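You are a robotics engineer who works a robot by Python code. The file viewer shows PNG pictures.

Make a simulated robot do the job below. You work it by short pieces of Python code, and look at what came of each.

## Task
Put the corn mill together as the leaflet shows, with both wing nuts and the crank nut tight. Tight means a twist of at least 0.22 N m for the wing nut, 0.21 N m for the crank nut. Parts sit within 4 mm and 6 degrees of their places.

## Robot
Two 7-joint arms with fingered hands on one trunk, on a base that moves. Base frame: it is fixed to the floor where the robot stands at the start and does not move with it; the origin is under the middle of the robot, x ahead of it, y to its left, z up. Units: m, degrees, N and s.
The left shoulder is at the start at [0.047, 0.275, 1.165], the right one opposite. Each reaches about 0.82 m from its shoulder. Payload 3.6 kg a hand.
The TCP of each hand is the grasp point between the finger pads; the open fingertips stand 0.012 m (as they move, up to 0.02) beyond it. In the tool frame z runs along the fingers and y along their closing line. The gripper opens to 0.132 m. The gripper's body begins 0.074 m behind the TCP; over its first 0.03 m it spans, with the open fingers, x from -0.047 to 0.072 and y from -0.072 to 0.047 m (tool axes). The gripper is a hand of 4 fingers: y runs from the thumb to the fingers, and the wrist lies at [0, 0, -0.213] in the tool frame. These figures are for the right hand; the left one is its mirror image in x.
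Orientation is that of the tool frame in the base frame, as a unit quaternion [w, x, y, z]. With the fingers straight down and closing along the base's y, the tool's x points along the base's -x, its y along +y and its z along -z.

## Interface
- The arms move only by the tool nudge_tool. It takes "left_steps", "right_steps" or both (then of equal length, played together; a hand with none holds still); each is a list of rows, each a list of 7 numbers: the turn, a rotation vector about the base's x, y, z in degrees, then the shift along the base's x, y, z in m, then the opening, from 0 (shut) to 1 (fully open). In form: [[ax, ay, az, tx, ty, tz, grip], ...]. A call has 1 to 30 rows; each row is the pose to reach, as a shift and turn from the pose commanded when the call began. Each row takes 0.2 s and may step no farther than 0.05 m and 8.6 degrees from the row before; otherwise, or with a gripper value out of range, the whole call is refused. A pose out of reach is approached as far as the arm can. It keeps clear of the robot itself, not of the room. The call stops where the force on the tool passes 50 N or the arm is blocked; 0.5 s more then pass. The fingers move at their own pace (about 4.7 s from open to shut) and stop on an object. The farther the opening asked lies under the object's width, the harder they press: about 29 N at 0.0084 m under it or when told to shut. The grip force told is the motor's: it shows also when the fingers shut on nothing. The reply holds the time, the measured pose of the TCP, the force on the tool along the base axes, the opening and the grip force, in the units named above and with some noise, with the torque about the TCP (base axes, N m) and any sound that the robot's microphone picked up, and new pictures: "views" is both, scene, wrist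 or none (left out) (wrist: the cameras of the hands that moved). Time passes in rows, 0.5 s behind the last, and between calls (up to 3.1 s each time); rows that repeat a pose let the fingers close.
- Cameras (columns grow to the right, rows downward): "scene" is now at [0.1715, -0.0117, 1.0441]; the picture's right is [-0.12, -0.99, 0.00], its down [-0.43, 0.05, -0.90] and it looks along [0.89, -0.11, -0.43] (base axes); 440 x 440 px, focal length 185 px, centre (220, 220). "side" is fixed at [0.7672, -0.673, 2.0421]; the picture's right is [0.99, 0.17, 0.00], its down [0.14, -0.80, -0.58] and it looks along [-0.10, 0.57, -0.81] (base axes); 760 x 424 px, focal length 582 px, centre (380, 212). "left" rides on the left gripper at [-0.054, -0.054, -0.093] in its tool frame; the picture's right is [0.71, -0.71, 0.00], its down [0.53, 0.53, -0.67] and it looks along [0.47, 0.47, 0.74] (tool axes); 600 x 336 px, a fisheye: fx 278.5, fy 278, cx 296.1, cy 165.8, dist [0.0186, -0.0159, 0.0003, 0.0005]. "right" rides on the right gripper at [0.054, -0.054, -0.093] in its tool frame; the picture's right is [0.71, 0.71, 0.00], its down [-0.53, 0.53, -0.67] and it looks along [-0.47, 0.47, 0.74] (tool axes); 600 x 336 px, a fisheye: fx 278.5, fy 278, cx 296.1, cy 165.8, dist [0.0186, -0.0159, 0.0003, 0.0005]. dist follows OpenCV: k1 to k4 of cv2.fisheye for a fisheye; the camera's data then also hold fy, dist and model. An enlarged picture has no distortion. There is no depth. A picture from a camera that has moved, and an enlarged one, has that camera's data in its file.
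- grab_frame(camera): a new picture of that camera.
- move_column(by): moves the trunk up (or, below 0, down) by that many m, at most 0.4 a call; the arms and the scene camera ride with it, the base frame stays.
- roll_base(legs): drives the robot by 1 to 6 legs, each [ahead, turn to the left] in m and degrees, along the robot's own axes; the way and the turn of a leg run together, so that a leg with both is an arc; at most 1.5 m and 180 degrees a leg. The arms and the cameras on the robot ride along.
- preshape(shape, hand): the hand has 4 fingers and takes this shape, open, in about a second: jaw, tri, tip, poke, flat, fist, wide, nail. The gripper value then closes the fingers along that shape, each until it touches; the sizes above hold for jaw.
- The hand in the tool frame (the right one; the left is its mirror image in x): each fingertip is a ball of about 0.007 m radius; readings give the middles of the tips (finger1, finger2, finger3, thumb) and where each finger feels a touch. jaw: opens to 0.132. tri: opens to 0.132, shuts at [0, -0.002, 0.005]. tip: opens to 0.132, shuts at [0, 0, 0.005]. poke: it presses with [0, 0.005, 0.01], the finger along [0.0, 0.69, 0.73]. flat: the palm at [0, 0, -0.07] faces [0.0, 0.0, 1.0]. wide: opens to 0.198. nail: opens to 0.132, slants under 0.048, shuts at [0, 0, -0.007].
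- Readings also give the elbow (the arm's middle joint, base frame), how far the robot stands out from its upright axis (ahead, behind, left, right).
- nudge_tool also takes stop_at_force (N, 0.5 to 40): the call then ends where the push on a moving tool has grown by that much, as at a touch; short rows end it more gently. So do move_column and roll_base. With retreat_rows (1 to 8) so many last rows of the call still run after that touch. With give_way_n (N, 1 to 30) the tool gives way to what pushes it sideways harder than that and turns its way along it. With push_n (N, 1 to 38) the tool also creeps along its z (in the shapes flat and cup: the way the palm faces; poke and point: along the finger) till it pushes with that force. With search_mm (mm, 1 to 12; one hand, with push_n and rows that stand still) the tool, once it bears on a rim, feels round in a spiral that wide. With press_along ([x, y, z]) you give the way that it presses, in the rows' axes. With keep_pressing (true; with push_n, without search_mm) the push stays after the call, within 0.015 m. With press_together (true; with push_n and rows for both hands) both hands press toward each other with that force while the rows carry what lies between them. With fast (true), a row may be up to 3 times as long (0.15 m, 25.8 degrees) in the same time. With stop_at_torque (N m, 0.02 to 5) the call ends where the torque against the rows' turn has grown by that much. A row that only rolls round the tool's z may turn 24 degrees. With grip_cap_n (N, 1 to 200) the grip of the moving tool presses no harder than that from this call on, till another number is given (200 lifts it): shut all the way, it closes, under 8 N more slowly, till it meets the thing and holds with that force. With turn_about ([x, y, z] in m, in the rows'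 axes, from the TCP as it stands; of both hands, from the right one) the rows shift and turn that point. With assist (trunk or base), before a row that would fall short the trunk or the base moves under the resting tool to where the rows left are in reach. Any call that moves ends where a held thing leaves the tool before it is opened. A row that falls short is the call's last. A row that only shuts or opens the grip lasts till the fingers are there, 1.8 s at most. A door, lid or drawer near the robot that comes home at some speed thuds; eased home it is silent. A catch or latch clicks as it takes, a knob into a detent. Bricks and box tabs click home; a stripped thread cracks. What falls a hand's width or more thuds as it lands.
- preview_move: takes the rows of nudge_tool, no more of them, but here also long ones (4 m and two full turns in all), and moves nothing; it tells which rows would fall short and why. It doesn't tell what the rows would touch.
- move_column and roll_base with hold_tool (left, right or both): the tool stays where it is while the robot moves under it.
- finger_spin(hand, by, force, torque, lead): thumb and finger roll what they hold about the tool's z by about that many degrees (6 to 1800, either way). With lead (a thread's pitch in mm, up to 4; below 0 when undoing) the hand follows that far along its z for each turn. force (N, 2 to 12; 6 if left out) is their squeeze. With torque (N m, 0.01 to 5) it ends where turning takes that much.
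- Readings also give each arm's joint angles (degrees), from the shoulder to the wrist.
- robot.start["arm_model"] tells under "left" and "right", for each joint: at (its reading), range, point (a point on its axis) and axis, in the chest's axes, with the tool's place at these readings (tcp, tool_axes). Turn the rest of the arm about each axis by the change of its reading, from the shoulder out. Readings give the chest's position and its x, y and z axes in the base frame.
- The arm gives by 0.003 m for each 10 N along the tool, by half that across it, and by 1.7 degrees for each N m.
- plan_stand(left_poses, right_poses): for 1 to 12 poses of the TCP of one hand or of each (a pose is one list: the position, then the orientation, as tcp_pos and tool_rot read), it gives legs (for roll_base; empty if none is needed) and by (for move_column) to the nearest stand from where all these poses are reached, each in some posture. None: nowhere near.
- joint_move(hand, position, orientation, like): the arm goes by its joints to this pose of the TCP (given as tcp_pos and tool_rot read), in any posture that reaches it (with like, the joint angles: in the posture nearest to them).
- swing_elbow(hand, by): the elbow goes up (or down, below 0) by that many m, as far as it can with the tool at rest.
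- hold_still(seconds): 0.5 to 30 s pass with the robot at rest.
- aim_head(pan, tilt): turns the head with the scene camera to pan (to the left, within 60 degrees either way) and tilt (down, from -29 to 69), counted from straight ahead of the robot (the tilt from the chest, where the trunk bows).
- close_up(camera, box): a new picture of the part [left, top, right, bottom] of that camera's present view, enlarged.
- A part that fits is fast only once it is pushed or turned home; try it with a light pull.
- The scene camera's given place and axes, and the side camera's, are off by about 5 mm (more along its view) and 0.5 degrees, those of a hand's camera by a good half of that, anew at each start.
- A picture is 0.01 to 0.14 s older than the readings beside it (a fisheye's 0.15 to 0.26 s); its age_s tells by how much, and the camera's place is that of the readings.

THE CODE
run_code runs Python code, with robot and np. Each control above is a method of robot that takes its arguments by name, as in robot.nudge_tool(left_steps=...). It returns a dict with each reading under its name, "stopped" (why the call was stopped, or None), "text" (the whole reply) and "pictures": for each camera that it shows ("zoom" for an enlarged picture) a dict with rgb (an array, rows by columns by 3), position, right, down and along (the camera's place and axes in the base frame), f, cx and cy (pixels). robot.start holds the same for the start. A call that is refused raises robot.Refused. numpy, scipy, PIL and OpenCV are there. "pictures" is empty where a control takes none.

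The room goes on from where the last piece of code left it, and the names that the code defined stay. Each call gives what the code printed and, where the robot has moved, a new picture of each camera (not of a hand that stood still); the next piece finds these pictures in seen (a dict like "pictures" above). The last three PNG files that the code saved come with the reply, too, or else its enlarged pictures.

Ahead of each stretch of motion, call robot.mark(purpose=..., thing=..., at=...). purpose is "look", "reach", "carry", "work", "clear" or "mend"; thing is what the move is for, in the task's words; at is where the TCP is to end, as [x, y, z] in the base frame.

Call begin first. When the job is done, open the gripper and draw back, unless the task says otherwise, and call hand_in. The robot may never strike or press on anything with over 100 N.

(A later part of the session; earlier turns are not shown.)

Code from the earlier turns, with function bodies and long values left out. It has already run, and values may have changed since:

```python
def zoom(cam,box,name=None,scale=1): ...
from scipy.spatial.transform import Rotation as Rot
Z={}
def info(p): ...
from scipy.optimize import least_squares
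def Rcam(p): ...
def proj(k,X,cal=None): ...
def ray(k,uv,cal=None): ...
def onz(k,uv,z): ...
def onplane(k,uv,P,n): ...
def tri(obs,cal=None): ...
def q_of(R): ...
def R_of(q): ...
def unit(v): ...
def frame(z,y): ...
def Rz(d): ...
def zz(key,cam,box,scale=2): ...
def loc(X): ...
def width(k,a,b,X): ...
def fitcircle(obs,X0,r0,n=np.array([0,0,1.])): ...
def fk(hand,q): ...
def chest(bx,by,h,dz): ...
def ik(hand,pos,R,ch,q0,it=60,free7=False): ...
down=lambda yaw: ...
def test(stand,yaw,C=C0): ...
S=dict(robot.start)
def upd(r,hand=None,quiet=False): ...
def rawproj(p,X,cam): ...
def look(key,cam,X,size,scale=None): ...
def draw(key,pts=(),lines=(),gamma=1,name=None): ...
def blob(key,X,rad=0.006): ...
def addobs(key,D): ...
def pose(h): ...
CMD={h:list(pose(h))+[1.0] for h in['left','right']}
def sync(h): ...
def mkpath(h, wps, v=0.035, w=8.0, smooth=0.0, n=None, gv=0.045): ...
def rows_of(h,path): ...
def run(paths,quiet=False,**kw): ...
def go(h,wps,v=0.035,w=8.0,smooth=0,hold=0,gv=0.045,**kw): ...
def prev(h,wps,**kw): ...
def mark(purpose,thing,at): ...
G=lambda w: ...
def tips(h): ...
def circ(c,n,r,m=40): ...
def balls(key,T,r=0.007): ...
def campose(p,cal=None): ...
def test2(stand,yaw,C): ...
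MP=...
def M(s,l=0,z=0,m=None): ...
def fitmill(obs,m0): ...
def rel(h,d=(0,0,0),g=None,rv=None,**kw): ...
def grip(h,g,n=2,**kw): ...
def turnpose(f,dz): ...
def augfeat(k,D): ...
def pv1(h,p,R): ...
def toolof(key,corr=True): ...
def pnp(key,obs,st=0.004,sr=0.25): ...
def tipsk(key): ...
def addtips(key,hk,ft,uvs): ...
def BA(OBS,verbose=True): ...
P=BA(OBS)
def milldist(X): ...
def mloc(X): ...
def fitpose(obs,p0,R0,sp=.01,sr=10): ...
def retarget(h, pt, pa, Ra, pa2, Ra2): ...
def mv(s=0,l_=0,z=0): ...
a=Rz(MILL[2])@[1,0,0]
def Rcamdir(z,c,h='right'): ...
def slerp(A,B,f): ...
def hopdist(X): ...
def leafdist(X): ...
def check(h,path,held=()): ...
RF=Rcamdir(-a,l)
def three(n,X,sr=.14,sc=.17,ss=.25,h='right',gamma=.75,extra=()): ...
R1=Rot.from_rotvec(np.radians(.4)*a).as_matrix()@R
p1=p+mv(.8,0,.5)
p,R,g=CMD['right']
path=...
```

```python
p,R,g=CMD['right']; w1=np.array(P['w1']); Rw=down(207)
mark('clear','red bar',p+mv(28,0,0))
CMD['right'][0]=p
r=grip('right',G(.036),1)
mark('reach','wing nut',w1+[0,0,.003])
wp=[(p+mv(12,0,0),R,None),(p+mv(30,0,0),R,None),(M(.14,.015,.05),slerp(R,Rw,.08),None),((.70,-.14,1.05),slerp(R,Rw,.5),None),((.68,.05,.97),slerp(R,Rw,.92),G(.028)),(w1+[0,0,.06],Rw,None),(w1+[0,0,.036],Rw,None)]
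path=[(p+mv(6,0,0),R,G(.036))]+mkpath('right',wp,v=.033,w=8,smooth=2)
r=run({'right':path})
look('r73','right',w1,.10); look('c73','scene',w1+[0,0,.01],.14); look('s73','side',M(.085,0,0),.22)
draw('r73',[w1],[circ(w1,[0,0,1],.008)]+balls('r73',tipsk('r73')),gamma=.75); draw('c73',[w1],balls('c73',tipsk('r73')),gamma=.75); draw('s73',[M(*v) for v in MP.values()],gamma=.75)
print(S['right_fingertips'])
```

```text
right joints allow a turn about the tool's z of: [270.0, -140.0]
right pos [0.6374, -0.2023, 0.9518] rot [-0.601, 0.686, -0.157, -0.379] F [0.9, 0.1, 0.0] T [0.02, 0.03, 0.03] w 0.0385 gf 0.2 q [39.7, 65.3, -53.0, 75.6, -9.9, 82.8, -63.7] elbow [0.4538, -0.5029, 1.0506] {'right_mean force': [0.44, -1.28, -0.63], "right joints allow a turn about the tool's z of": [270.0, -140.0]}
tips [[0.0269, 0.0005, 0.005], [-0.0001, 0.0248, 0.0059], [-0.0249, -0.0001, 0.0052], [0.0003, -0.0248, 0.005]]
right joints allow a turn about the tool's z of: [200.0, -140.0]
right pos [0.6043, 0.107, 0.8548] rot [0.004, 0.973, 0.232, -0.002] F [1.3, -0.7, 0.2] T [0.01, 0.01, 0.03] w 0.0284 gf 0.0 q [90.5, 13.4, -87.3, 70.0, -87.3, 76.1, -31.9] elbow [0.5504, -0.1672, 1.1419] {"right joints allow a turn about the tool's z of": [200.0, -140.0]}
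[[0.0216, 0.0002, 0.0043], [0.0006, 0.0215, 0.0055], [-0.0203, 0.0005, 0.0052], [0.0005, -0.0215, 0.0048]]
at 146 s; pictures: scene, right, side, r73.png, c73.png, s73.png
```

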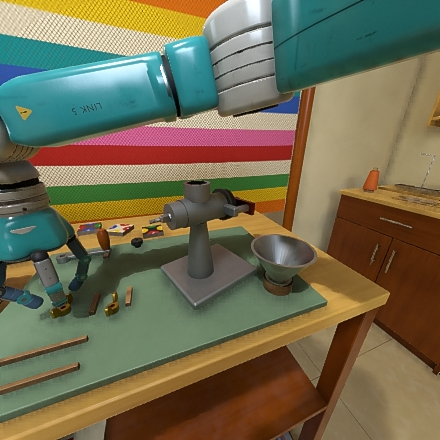

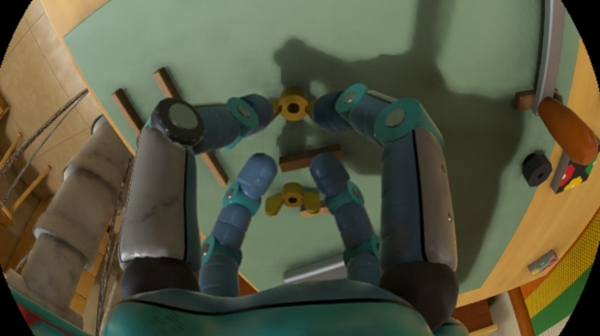

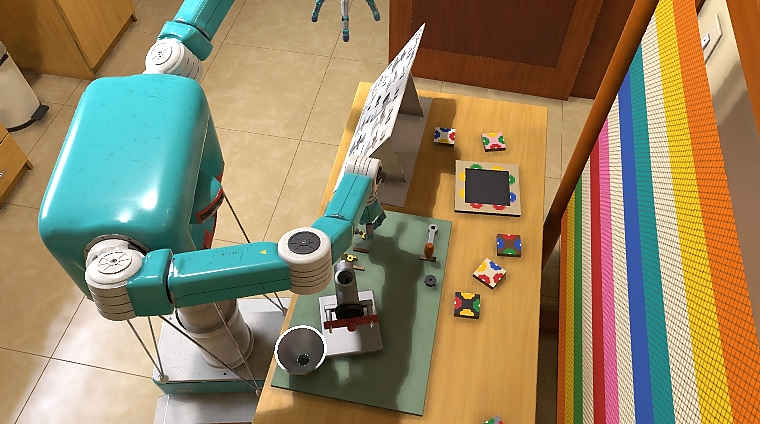

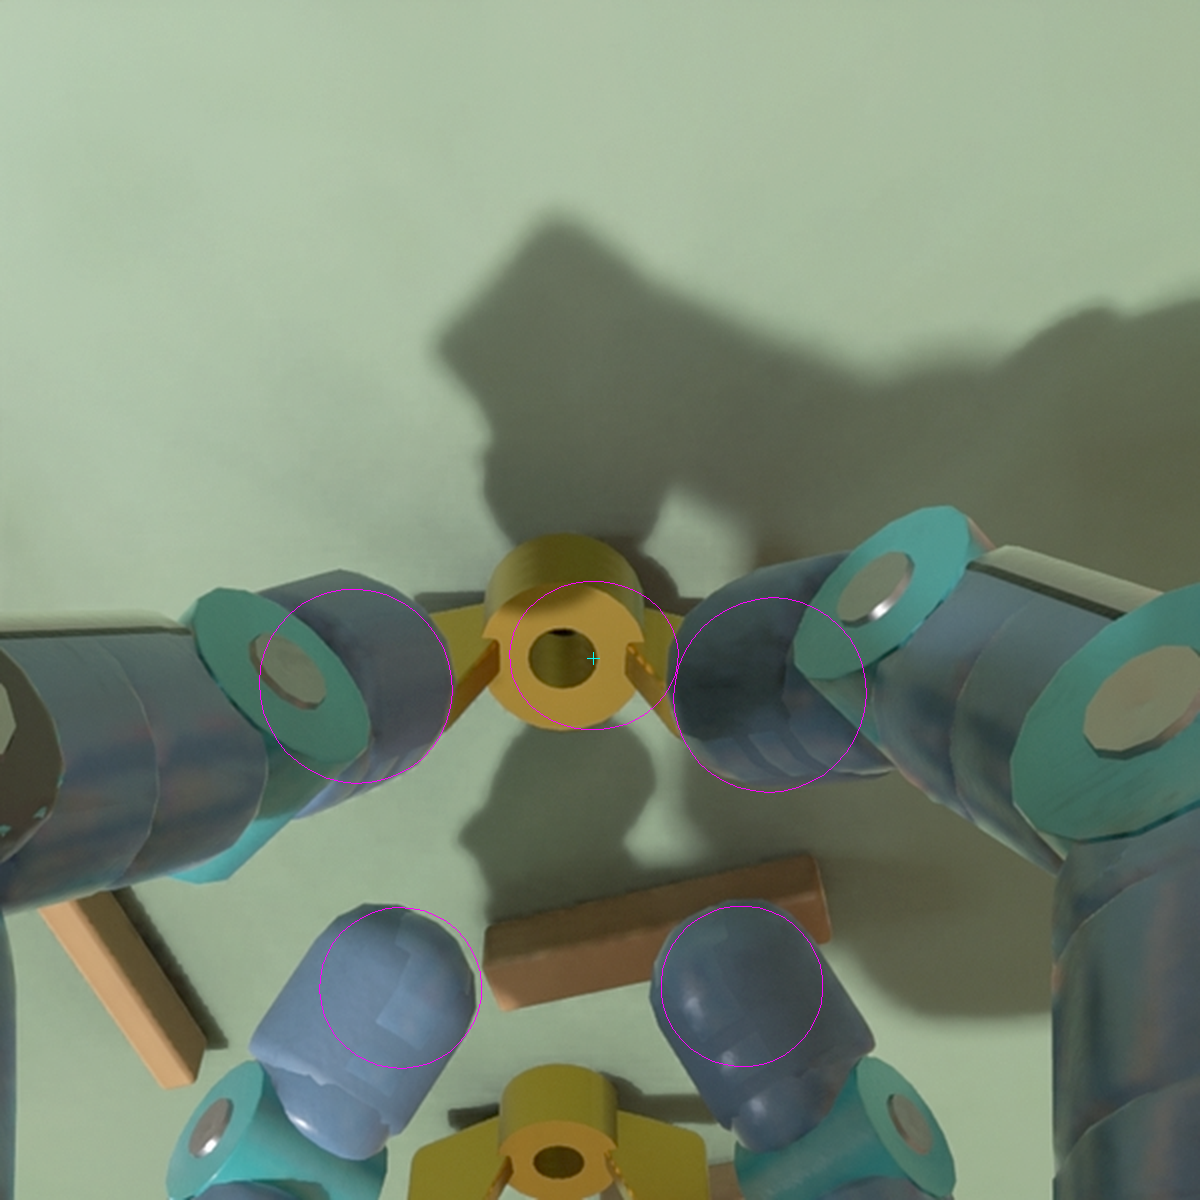

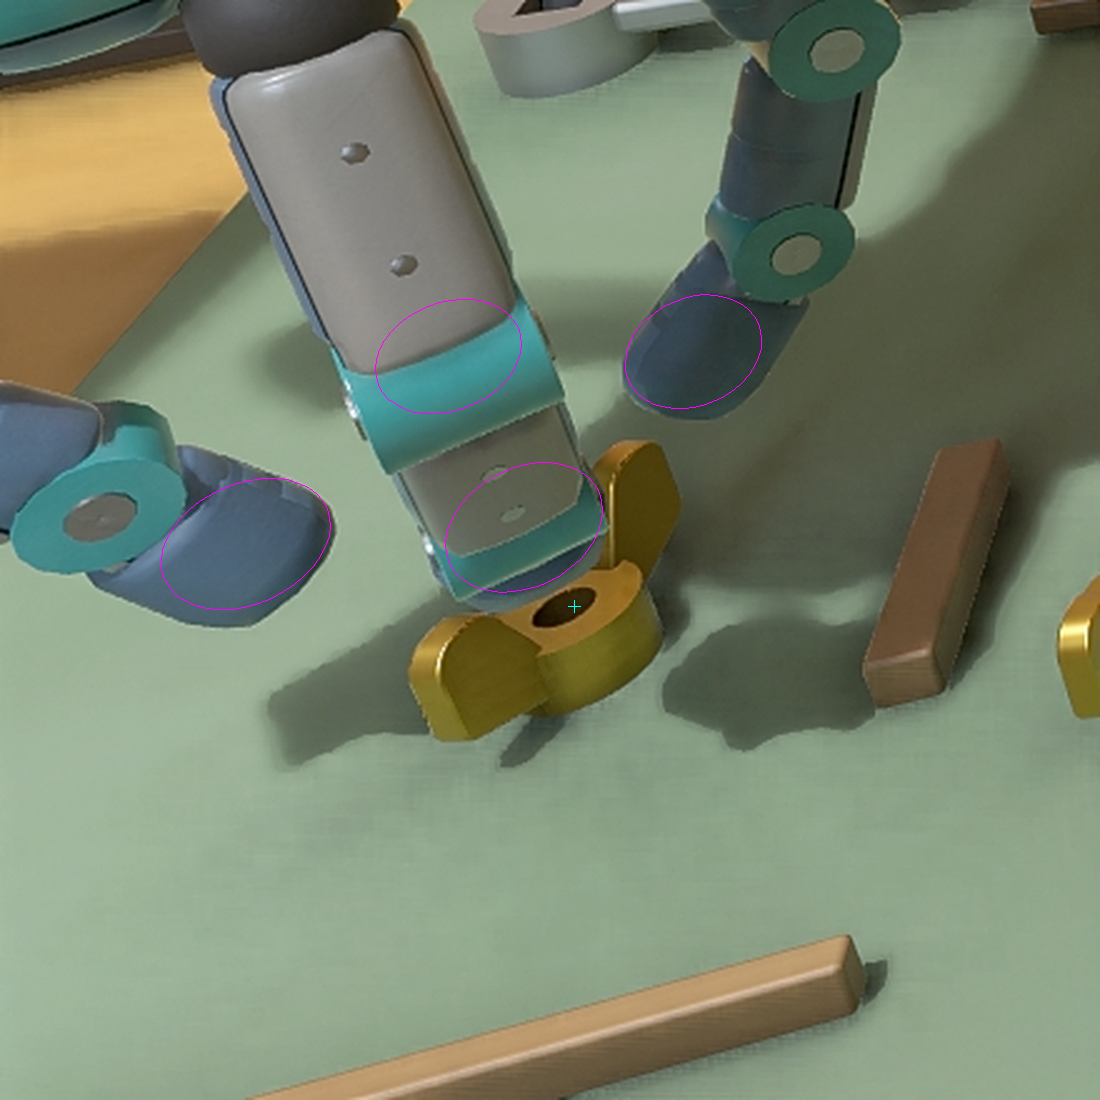

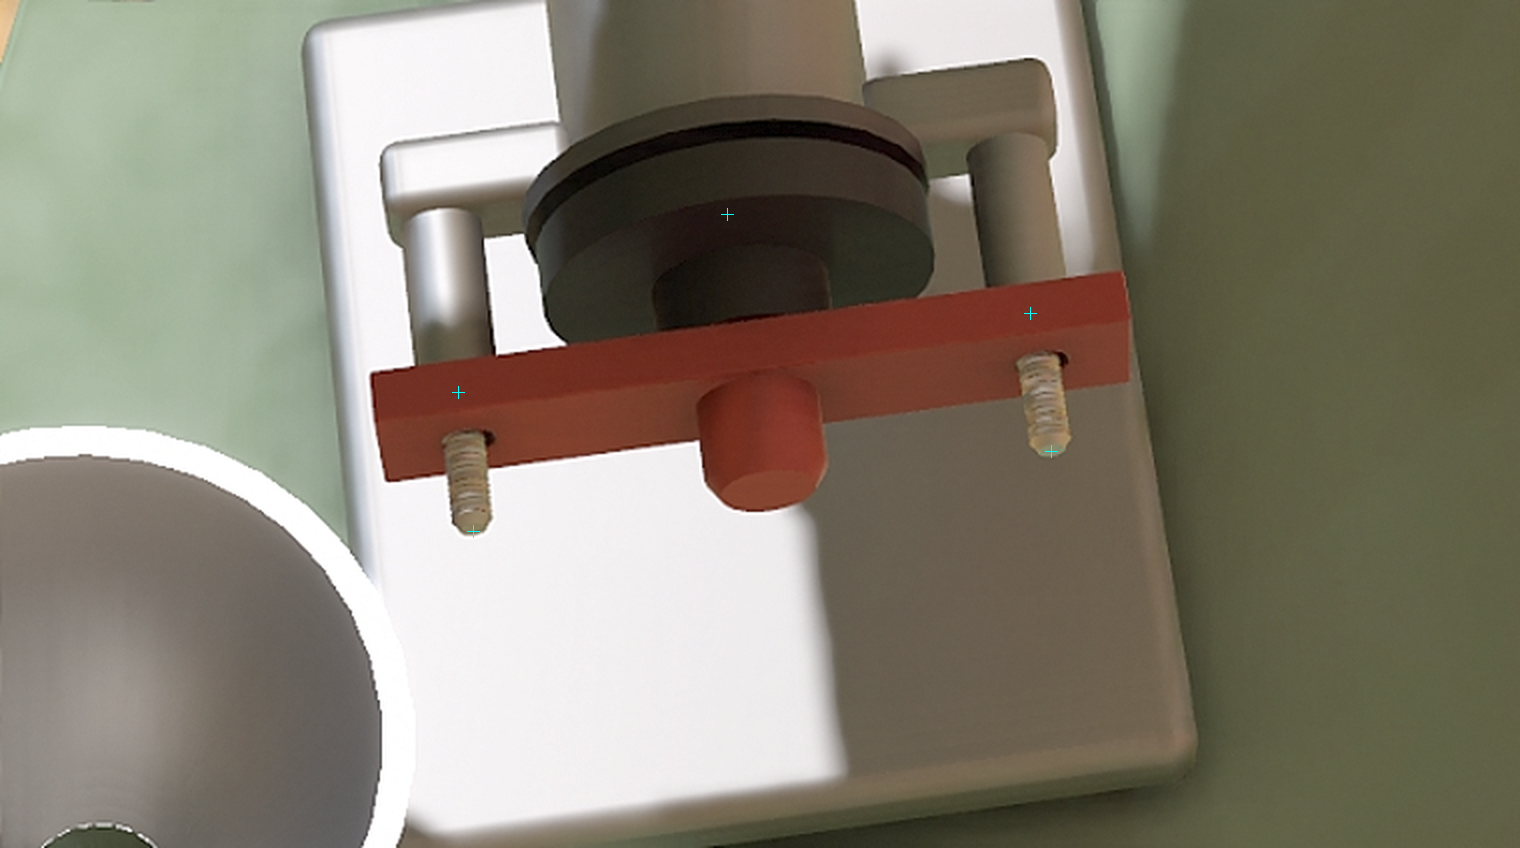

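```python
print(tri({'c73':(564,607),'s72':(848.5,281)}), tri({'c72':(781,546),'s72':(663,560)}))
w1=tri({'c73':(564,607),'s72':(848.5,281)})[0]; w2=tri({'c72':(781,546),'s72':(663,560)})[0]
print(onz('r73',(562,658),.82),onz('r73',(558.5,1162),.82))
pnp('r73',[(w1,(562,658)),(w2,(558.5,1162))])
pt,Rt=toolof('r73'); print(pt,CMD['right'][0],np.degrees(Rot.from_matrix(Rt@CMD['right'][1].T).as_rotvec()))
A=onz('r73',(498,641),w1[2]);B=onz('r73',(627,644),w1[2]); print(np.degrees(np.arctan2(*(B-A)[[1,0]])),np.linalg.norm(A-B))
A=onz('r73',(483,655),w1[2]);B=onz('r73',(643,658),w1[2]); print(np.linalg.norm(A-B), np.linalg.norm(onz('r73',(528,658),w1[2])-onz('r73',(596,658),w1[2])))
draw('r73',[w1,w2],[circ(w1,[0,0,1],.0078),circ(w1-[0,0,.011],[0,0,1],.0078)]+balls('r73',tipsk('r73')),gamma=.75)
```

```text
(array([0.6053, 0.1062, 0.8203]), [0.2, 0.2]) (array([0.5811, 0.0365, 0.8201]), [0.3, 0.3])
[0.6027 0.1064 0.82  ] [0.579  0.0373 0.82  ]
pnp r73 [2.6 0.1 0.8] [-0.02 -0.02 -0.04] res [ 0.1 -0.  -0.1  0. ]
[0.6053 0.1062 0.8558] [0.6055 0.1054 0.8559] [-0.4696  0.0952 -0.186 ]
-19.699210158453294 0.012194281539023797
0.015231033280226037 0.0064776177018942525
at 146 s; pictures: r73.png
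```

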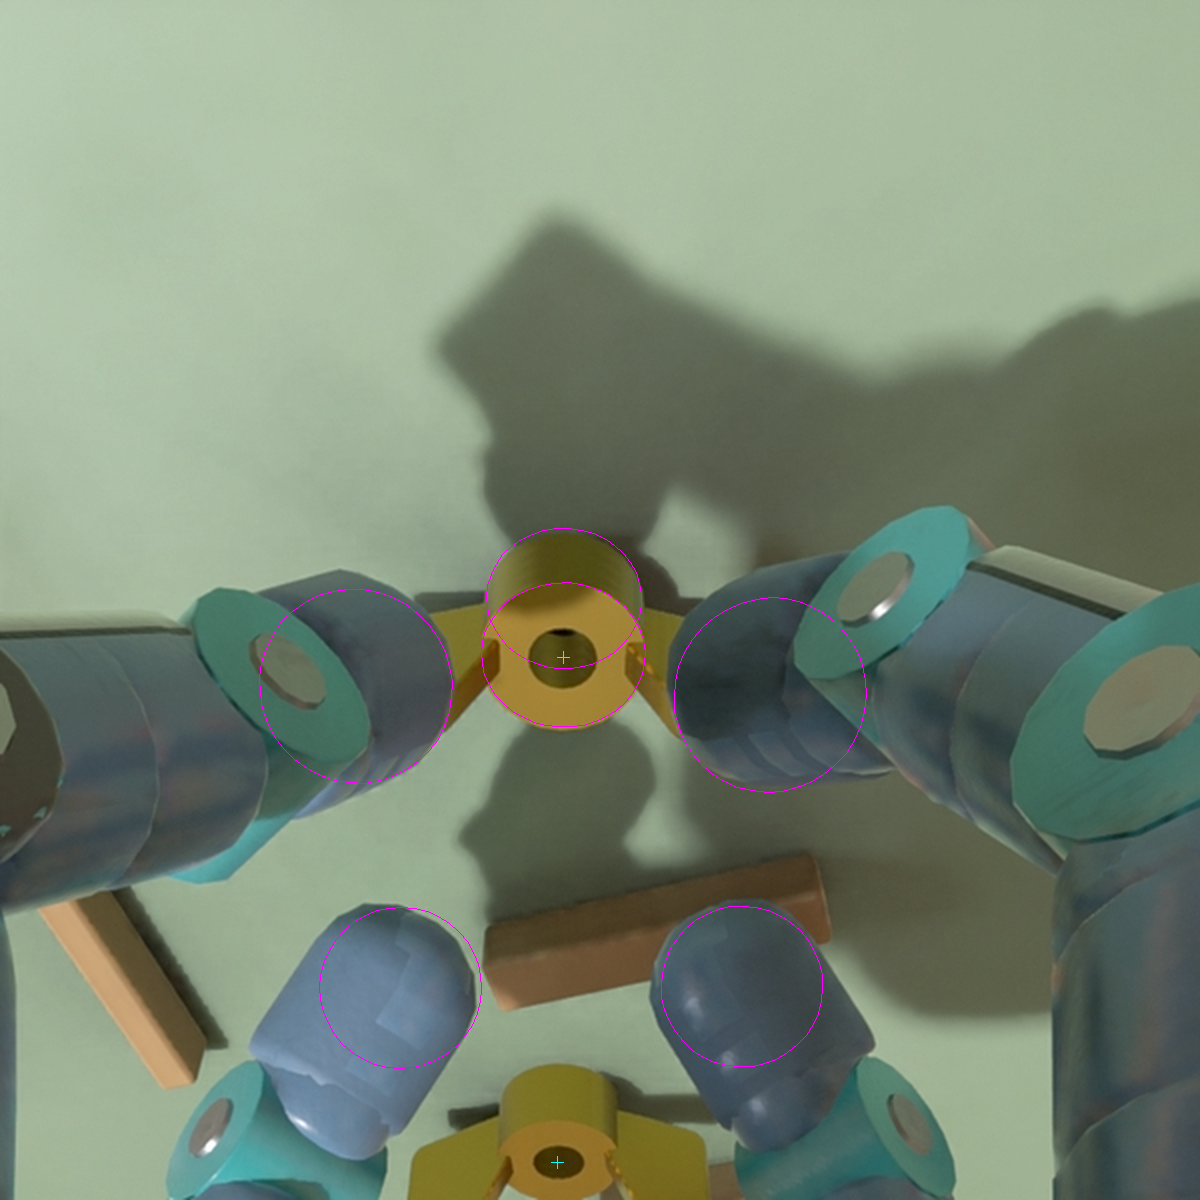

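```python
P['w1']=w1; P['w2']=w2
CMD['right'][0]=pt; Rw=down(206)
tgt=np.array([w1[0],w1[1],.8232])
mark('reach','wing nut',tgt)
r=run({'right':[(tgt+[0,0,d],Rw,G(w)) for d,w in((.018,.026),(.007,.024),(.002,.023),(0,.023))]},stop_at_force=3)
r=grip('right',0,2)
look('r74','right',w1,.07); look('c74','scene',w1+[0,0,.01],.12)
p_,R_=toolof('r74',False)
draw('r74',[p_+R_@[0,0,.003]],[circ(p_+R_@[0,0,.003],R_[:,2],.0077)],gamma=.75); draw('c74',[w1],gamma=.75)
```

```text
right joints allow a turn about the tool's z of: [200.0, -140.0] | stopped in row 4 (right hand): the force on the tool changed by as much as was asked; the commanded pose now lies on the row's line, as far along as the tool got
right pos [0.6053, 0.1062, 0.8257] rot [0.001, 0.974, 0.228, -0.003] F [-0.1, 0.9, 2.8] T [0.07, 0.03, 0.0] w 0.0229 gf 0.0 q [87.8, 11.6, -88.9, 67.6, -89.0, 73.6, -32.3] elbow [0.5472, -0.1667, 1.1204] {'right_touch': [None, None, None, [0.0005, -0.0203, 0.0136]], "right joints allow a turn about the tool's z of": [200.0, -140.0]}
STOPPED: stopped in row 4 (right hand): the force on the tool changed by as much as was asked; the commanded pose now lies on the row's line, as far along as the tool got
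right joints allow a turn about the tool's z of: [200.0, -140.0]
right pos [0.6047, 0.1062, 0.8248] rot [0.004, 0.974, 0.228, -0.003] F [-0.1, 0.5, 0.7] T [-0.02, -0.02, 0.0] w 0.0121 gf 29.0 q [87.8, 11.6, -89.0, 67.5, -89.1, 73.7, -32.3] elbow [0.5477, -0.1631, 1.1223] {'right_mean force': [-0.23, 0.0, 1.48], 'right_touch': [[0.0075, 0.0011, 0.0039], [-0.0002, 0.009, 0.0045], [-0.0072, 0.0, 0.0047], [0.0002, -0.0064, 0.0041]], "right joints allow a turn about the tool's z of": [200.0, -140.0]}
tips [[0.0108, 0.0, 0.0046], [0.0, 0.012, 0.0047], [-0.0102, 0.0001, 0.0036], [-0.0008, -0.0089, 0.0043]]
at 149 s; pictures: scene, right, side, r74.png, c74.png
```

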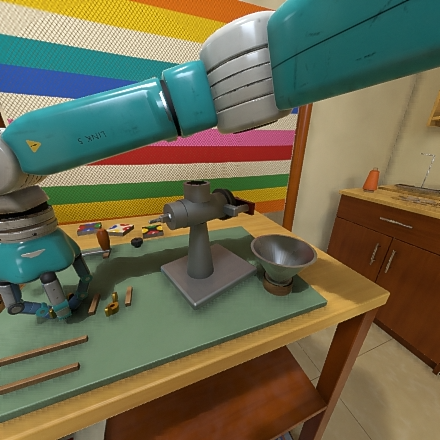

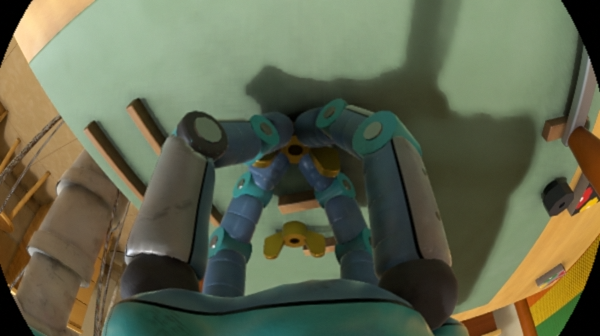

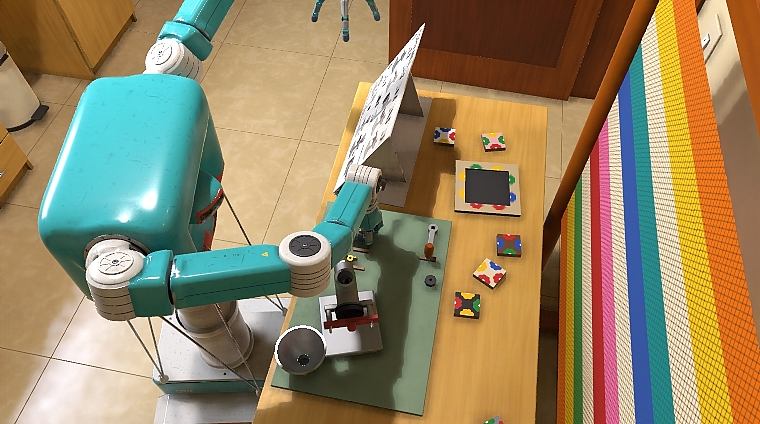

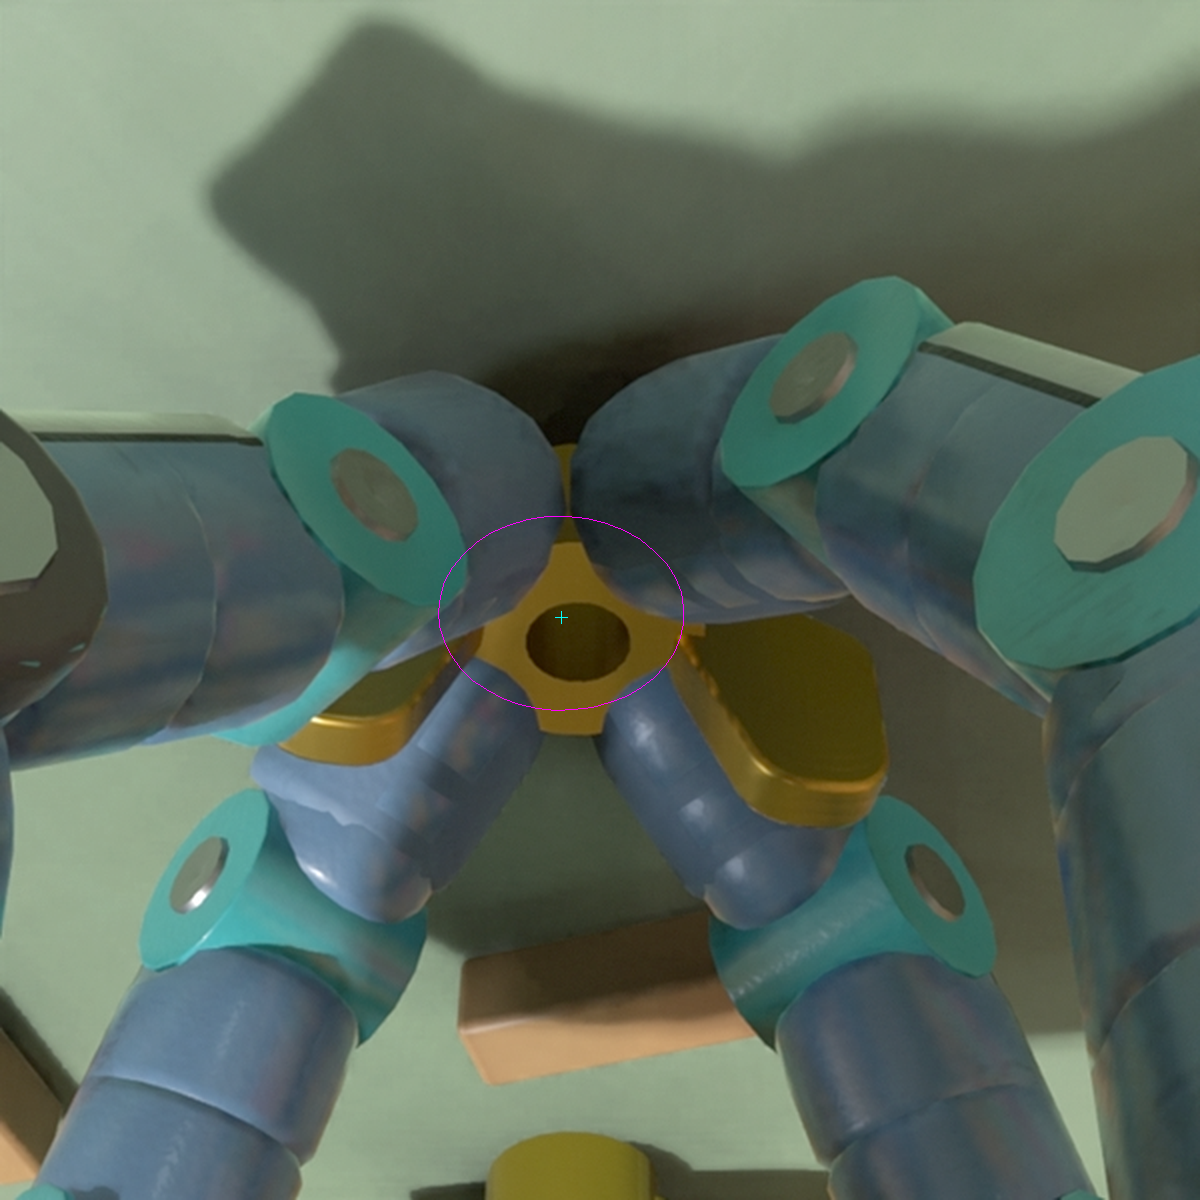

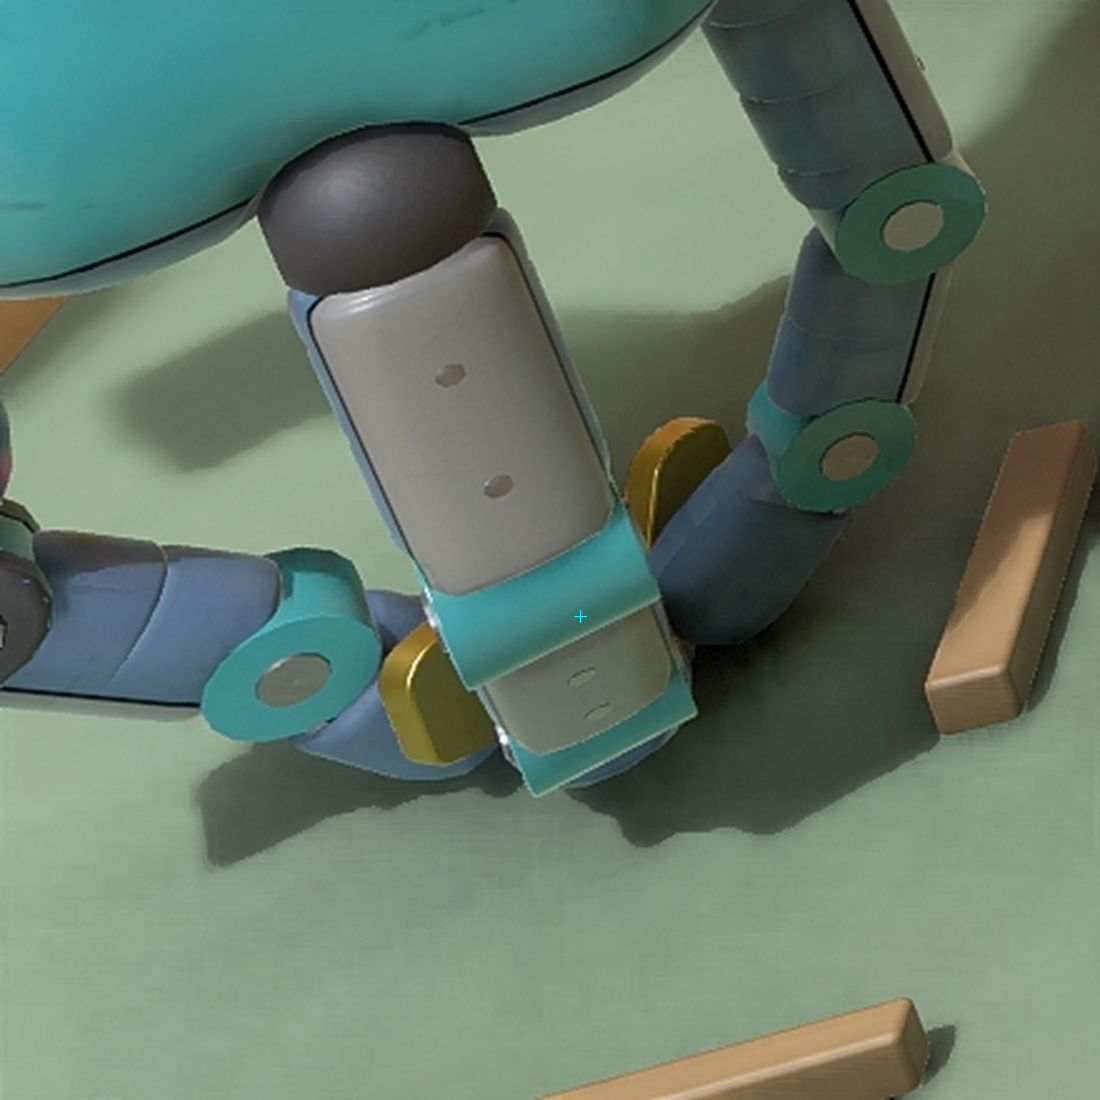

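```python
from scipy.spatial import cKDTree
hd=np.radians(-19.0); ex=np.array([np.cos(hd),np.sin(hd),0]); ey=np.cross([0,0,1],ex); b0=w1-[0,0,.0103]
def nl(X): return np.round(np.array([(X-b0)@ex,(X-b0)@ey,(X-b0)[2]])*1000,1)
for k,uvs in {'c73':[(682,502),(668,455),(650,441),(622,480),(620,560),(650,580),(470,740),(441,685),(455,630),(487,615),(535,650),(548,705)],'s72':[(762,252),(762,228),(775,218),(795,230),(815,275),(808,282),(926,331),(926,300),(912,280),(893,281),(876,305),(880,322)]}.items():
    print(k,[tuple(nl(onplane(k,uv,b0-ey*.002,ey))[[0,2]]) for uv in uvs])
print(nl(onz('r73',(498,641),w1[2])),nl(onz('r73',(498,676),w1[2])),nl(onz('r73',(627,644),w1[2])),nl(onz('r73',(627,680),w1[2])))
```

```text
c73 [(np.float64(18.5), np.float64(9.4)), (np.float64(19.1), np.float64(17.2)), (np.float64(17.4), np.float64(21.3)), (np.float64(11.6), np.float64(20.2)), (np.float64(7.2), np.float64(10.7)), (np.float64(10.0), np.float64(4.2)), (np.float64(-19.0), np.float64(9.3)), (np.float64(-19.4), np.float64(18.9)), (np.float64(-15.4), np.float64(23.3)), (np.float64(-11.3), np.float64(21.2)), (np.float64(-7.6), np.float64(11.3)), (np.float64(-8.8), np.float64(3.2))]
s72 [(np.float64(-18.9), np.float64(9.6)), (np.float64(-18.6), np.float64(18.5)), (np.float64(-15.4), np.float64(24.4)), (np.float64(-10.9), np.float64(23.4)), (np.float64(-6.6), np.float64(10.1)), (np.float64(-8.3), np.float64(6.2)), (np.float64(18.8), np.float64(8.2)), (np.float64(18.9), np.float64(19.7)), (np.float64(15.8), np.float64(24.7)), (np.float64(11.5), np.float64(21.1)), (np.float64(7.4), np.float64(9.3)), (np.float64(8.2), np.float64(3.7))]
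[-6.2  1.7 10.3] [-6.3 -2.1 10.3] [ 6.   1.5 10.3] [ 6.2 -2.4 10.3]
at 149 s; pictures: none, as the robot has not moved
```

```python
WPOLY=np.array([(7.6,2.5),(18.9,9),(18.9,19),(17.5,22),(15.3,23.3),(13,23),(11.3,21),(6.1,10.3)])/1000
def wnut(p,R):
    L=[circ(p,R[:,2],.00765),circ(p+R[:,2]*.0103,R[:,2],.00765),circ(p+R[:,2]*.0103,R[:,2],.00325)]
    for sx in(1,-1):
        for y in(.00195,-.00195): L.append(np.array([p+R@[sx*r_,y,h_] for r_,h_ in WPOLY]))
    return L
def dense(L,n=12): return np.concatenate([np.linspace(A,B,n,endpoint=False) for A,B in zip(L,L[1:])]+[L[-1:]])
def segd(U,Lp):
    A=Lp[:-1];B=Lp[1:];d=B-A; t=np.clip(((U-A)*d).sum(1)/(d*d).sum(1),0,1); v=U-(A+t[:,None]*d); n=np.linalg.norm(v,axis=1); i=n.argmin()
    return n[i]*np.sign(d[i,0]*v[i,1]-d[i,1]*v[i,0])
def fitedge(model,obs,p0,R0,sp=.004,sr=10,extra=None):
    # obs: (key, index of the model's line, [uv,...])
    def f(x):
        R=Rot.from_rotvec(x[3:]).as_matrix()@R0; L=model(p0+x[:3],R); r=[]
        for k,i,uvs in obs:
            Lp=proj(k,np.array(L[i])); sc=np.dot(p0-Z[k]['position'],Z[k]['along'])/Z[k]['scale']/Z[k]['f']/.0002
            r+=[segd(np.array(u,float),Lp)*sc for u in uvs]
        return np.r_[r,x[:3]/sp,x[3:]/np.radians(sr)]
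    s=least_squares(f,np.zeros(6),x_scale=.001,loss='soft_l1'); print('edge res',np.round(s.fun[:-6]*.2,1))
    C=np.linalg.inv(s.jac.T@s.jac); sd=np.sqrt(np.diag(C)); print('sd',np.round(sd[:3]*1000,2),np.round(np.degrees(sd[3:]),2))
    return p0+s.x[:3],Rot.from_rotvec(s.x[3:]).as_matrix()@R0
pn,Rn=fitedge(wnut,[('r74',2,[(526,643),(630,641),(578,603),(580,681),(541,615),(615,668)]),('r74',1,[(568,542),(572,735),(540,731),(600,733)]),('r74',0,[(563,445)]),
  ('r74',3,[(835,629),(879,700),(884,750),(815,781),(722,700),(740,735)]),('r74',4,[(815,826),(860,818),(700,730),(730,780)]),('r74',5,[(360,722),(435,680)]),('r74',6,[(350,766),(300,755),(440,705)])],b0,Rz(-27))
p_,R_=toolof('r74',False)
print(pn,Rn[:,2],'in tool',R_.T@(pn-p_),R_.T@Rn)
draw('r74',[],wnut(pn,Rn),gamma=.7); draw('c74',[],wnut(pn,Rn),gamma=.7); draw('c73',[],wnut(b0,Rz(-19)),gamma=.7)
```

```text
edge res [ 0.1  0.1 -0.  -0.1  0.  -0.1  0.2  0.1  0.2  0.1  0.7 -0.2 -0.1  0.1
  0.  -0.4 -0.9  0.4 -0.2 -0.1 -0.5  0.1  0.9 -0.3 -0.2  0.4]
sd [0.36 0.56 0.66] [0.96 1.64 1.56]
[0.6027 0.1032 0.8088] [0.0194 0.0183 0.9996] in tool [-0.0017  0.003   0.0146] [[ 0.5684  0.8225  0.0203]
 [ 0.8227 -0.5684 -0.0053]
 [ 0.0072  0.0197 -0.9998]]
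at 149 s; pictures: r74.png, c74.png, c73.png
```

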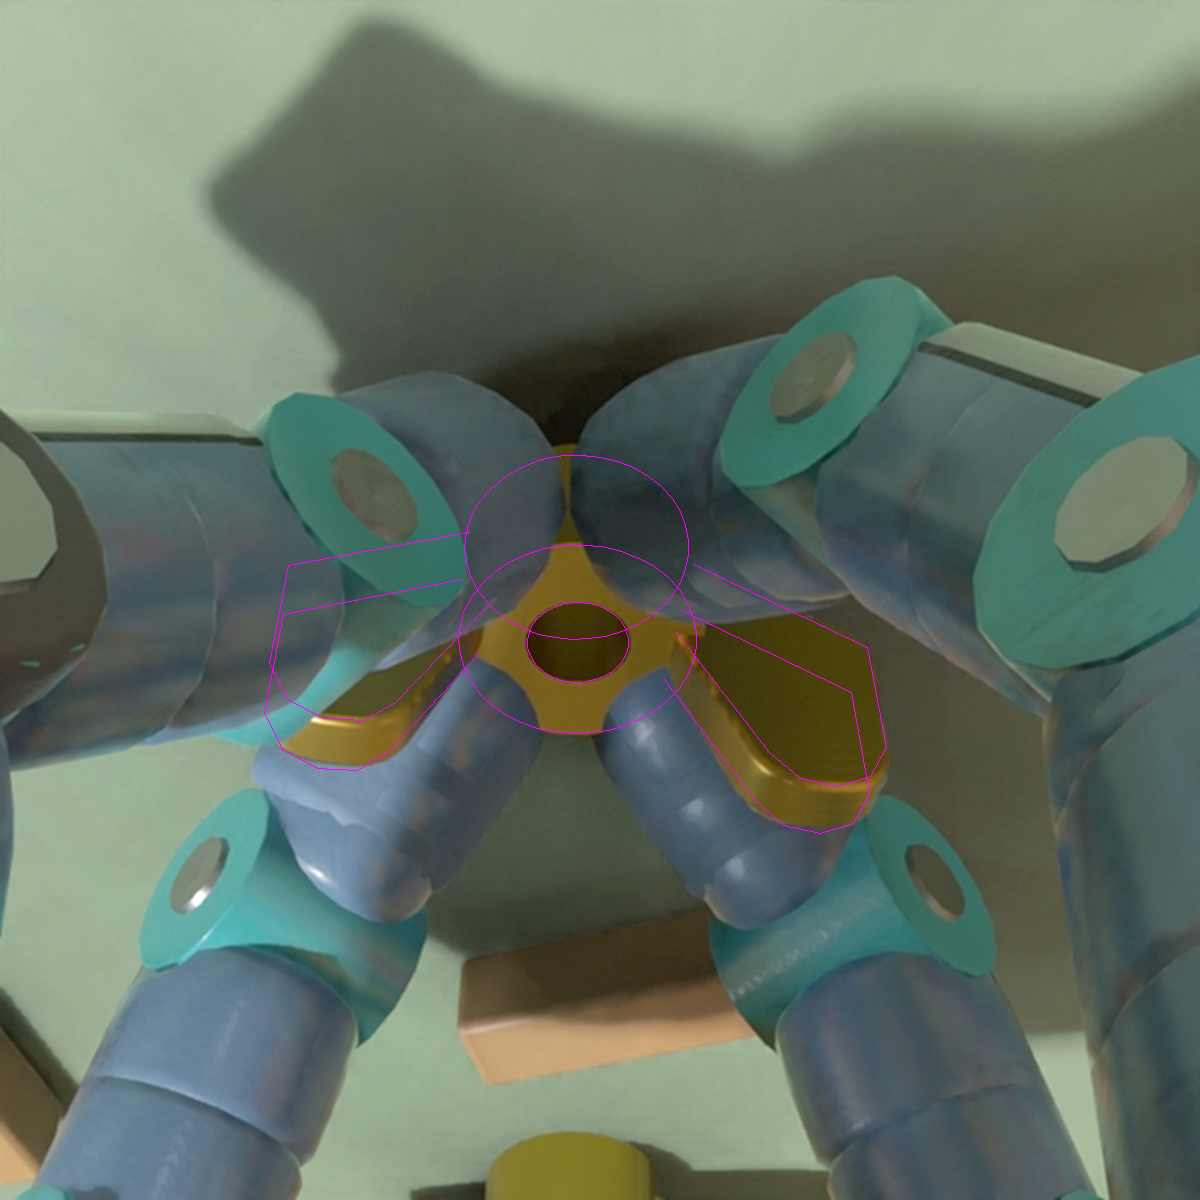

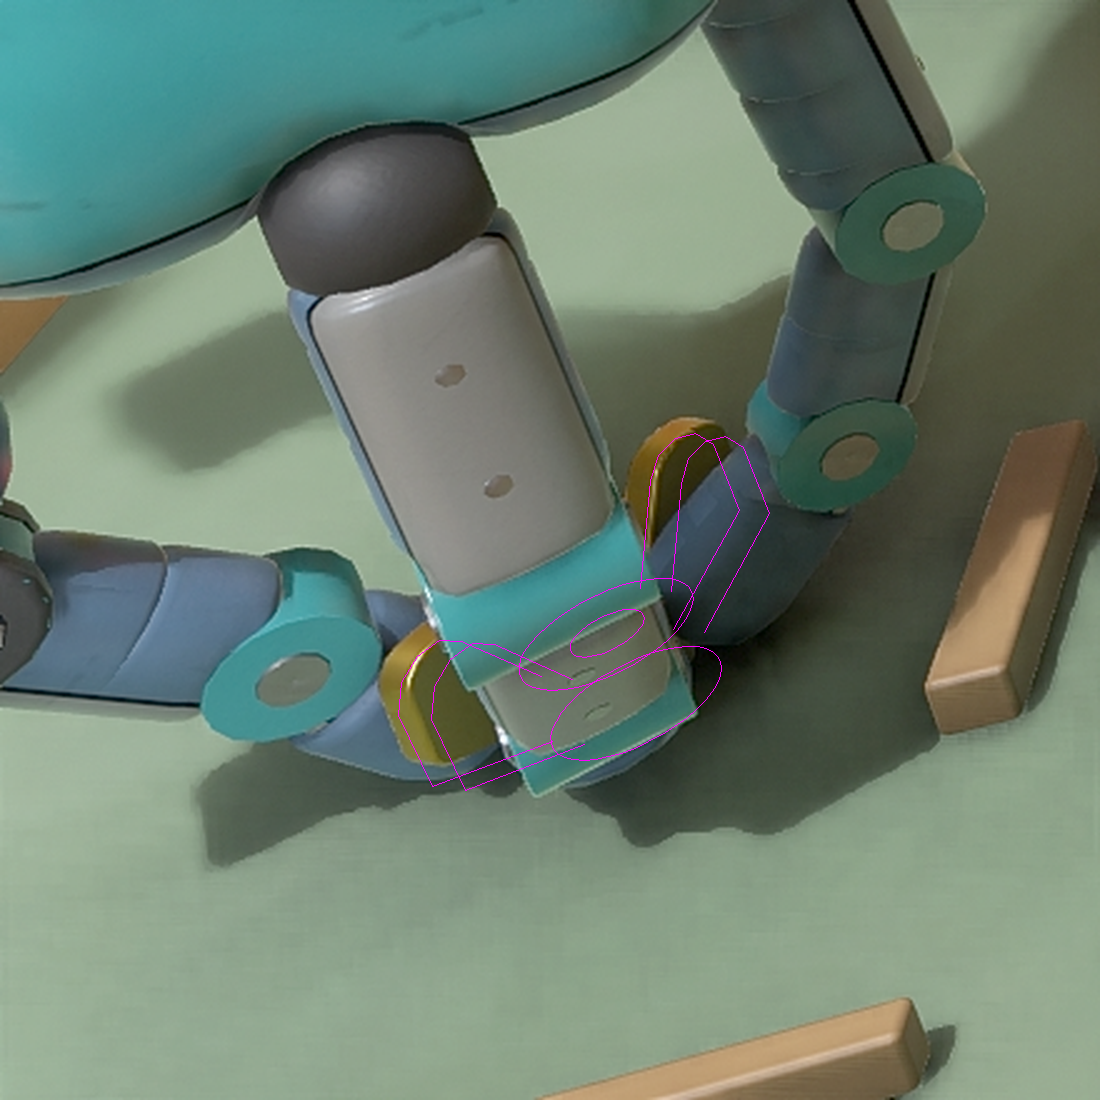

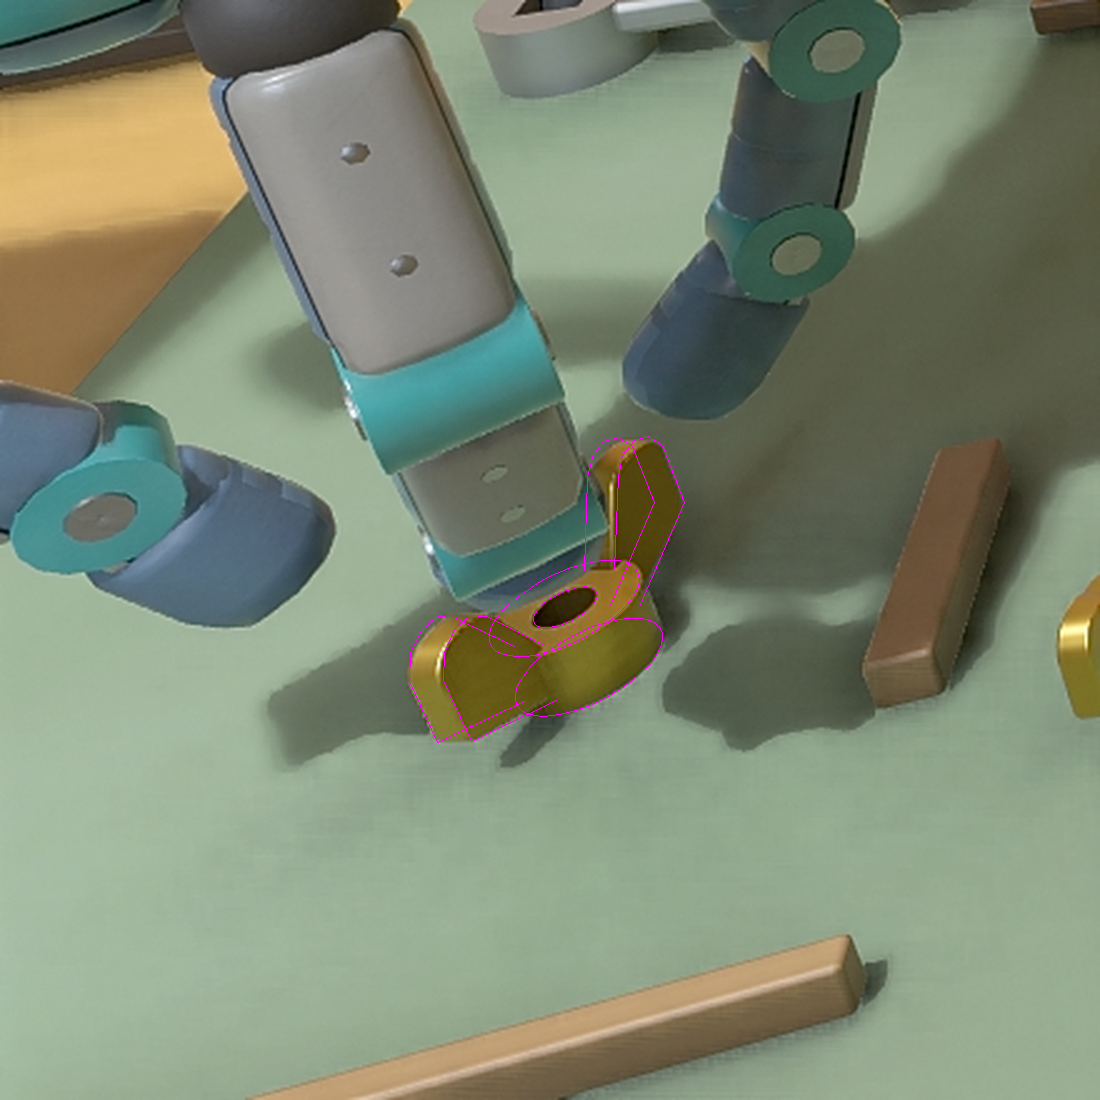

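```python
def Rroll(deg): return Rot.from_rotvec(-a*np.radians(deg)).as_matrix()@RF
p,R,g=CMD['right']; Rg=Rroll(-90)
wp=[(p+[0,0,.045],R,None),((.68,.05,.97),slerp(R,Rg,.15),None),((.70,-.14,1.06),slerp(R,Rg,.6),None),(M(.145,-.005,.05),slerp(R,Rg,.95),None),(M(.135,-.042,.004),Rg,None),(M(.120,-.042,0),Rg,None)]
path=mkpath('right',wp,v=.033,w=8,smooth=2); check('right',path,[((0,0,.008),.015)])
check('right',path+[(M(.11,-.042,0),Rroll(x),0) for x in range(-90,230,20)])
print(RF)
```

```text
19 rows {('held', 'mill'): (-0.0, 18), ('held', 'mat'): (0.023, 0), ('hand', 'mill'): (0.018, 18), ('hand', 'hop'): (0.023, 18)} q end [  23.   66.  -33.   82.  -19.   85. -148.] J7 [-148.  -32.]
35 rows {('hand', 'mill'): (0.008, 19), ('hand', 'hop'): (0.019, 19), ('cam', 'hop'): (0.031, 30)} q end [  66.   77. -104.   85.   16.   82.  121.] J7 [-148.  121.]
[[ 0.6725 -0.6725 -0.309 ]
 [ 0.2185 -0.2185  0.9511]
 [-0.7071 -0.7071 -0.    ]]
at 149 s; pictures: none, as the robot has not moved
```

```python
mark('carry','wing nut',M(.11,-.042,0))
Rg=Rroll(-95)
wp=[(p+[0,0,.045],R,None),((.68,.05,.97),slerp(R,Rg,.15),None),((.70,-.14,1.06),slerp(R,Rg,.6),None),(M(.15,-.005,.05),slerp(R,Rg,.95),None),(M(.138,-.042,.004),Rg,None),(M(.119,-.042,0),Rg,None)]
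path=[(p+[0,0,.008],R,0.)]+mkpath('right',wp,v=.030,w=8,smooth=2)
r=run({'right':path})
ST=M(.0963,-.042,0)
look('r75','right',ST,.13); look('c75','scene',ST+a*.012,.11); look('s75','side',ST+a*.012,.2)
p_,R_=toolof('r75',False); NT=(np.array([0,.0015,.0125]),toolof('r74',False)[1].T@Rn)
for k in('r75','c75','s75'): draw(k,[M(*v) for v in MP.values()],wnut(p_+R_@NT[0],R_@NT[1]),gamma=.7)
```

```text
right joints allow a turn about the tool's z of: [360.0, -50.0]
right pos [0.6015, -0.2399, 0.948] rot [0.681, -0.588, -0.392, -0.195] F [-0.5, -0.5, -0.1] T [0.0, 0.01, 0.01] w 0.012 gf 29.4 q [21.9, 65.3, -30.7, 83.1, -20.1, 84.2, -151.6] elbow [0.3981, -0.5314, 1.0198] {'right_touch': [[0.0066, 0.001, 0.0039], [-0.0004, 0.0091, 0.0043], [-0.0083, 0.0005, 0.0034], [-0.0003, -0.0059, 0.0028]], "right joints allow a turn about the tool's z of": [360.0, -50.0]}
at 154 s; pictures: scene, right, side, r75.png, c75.png, s75.png
```

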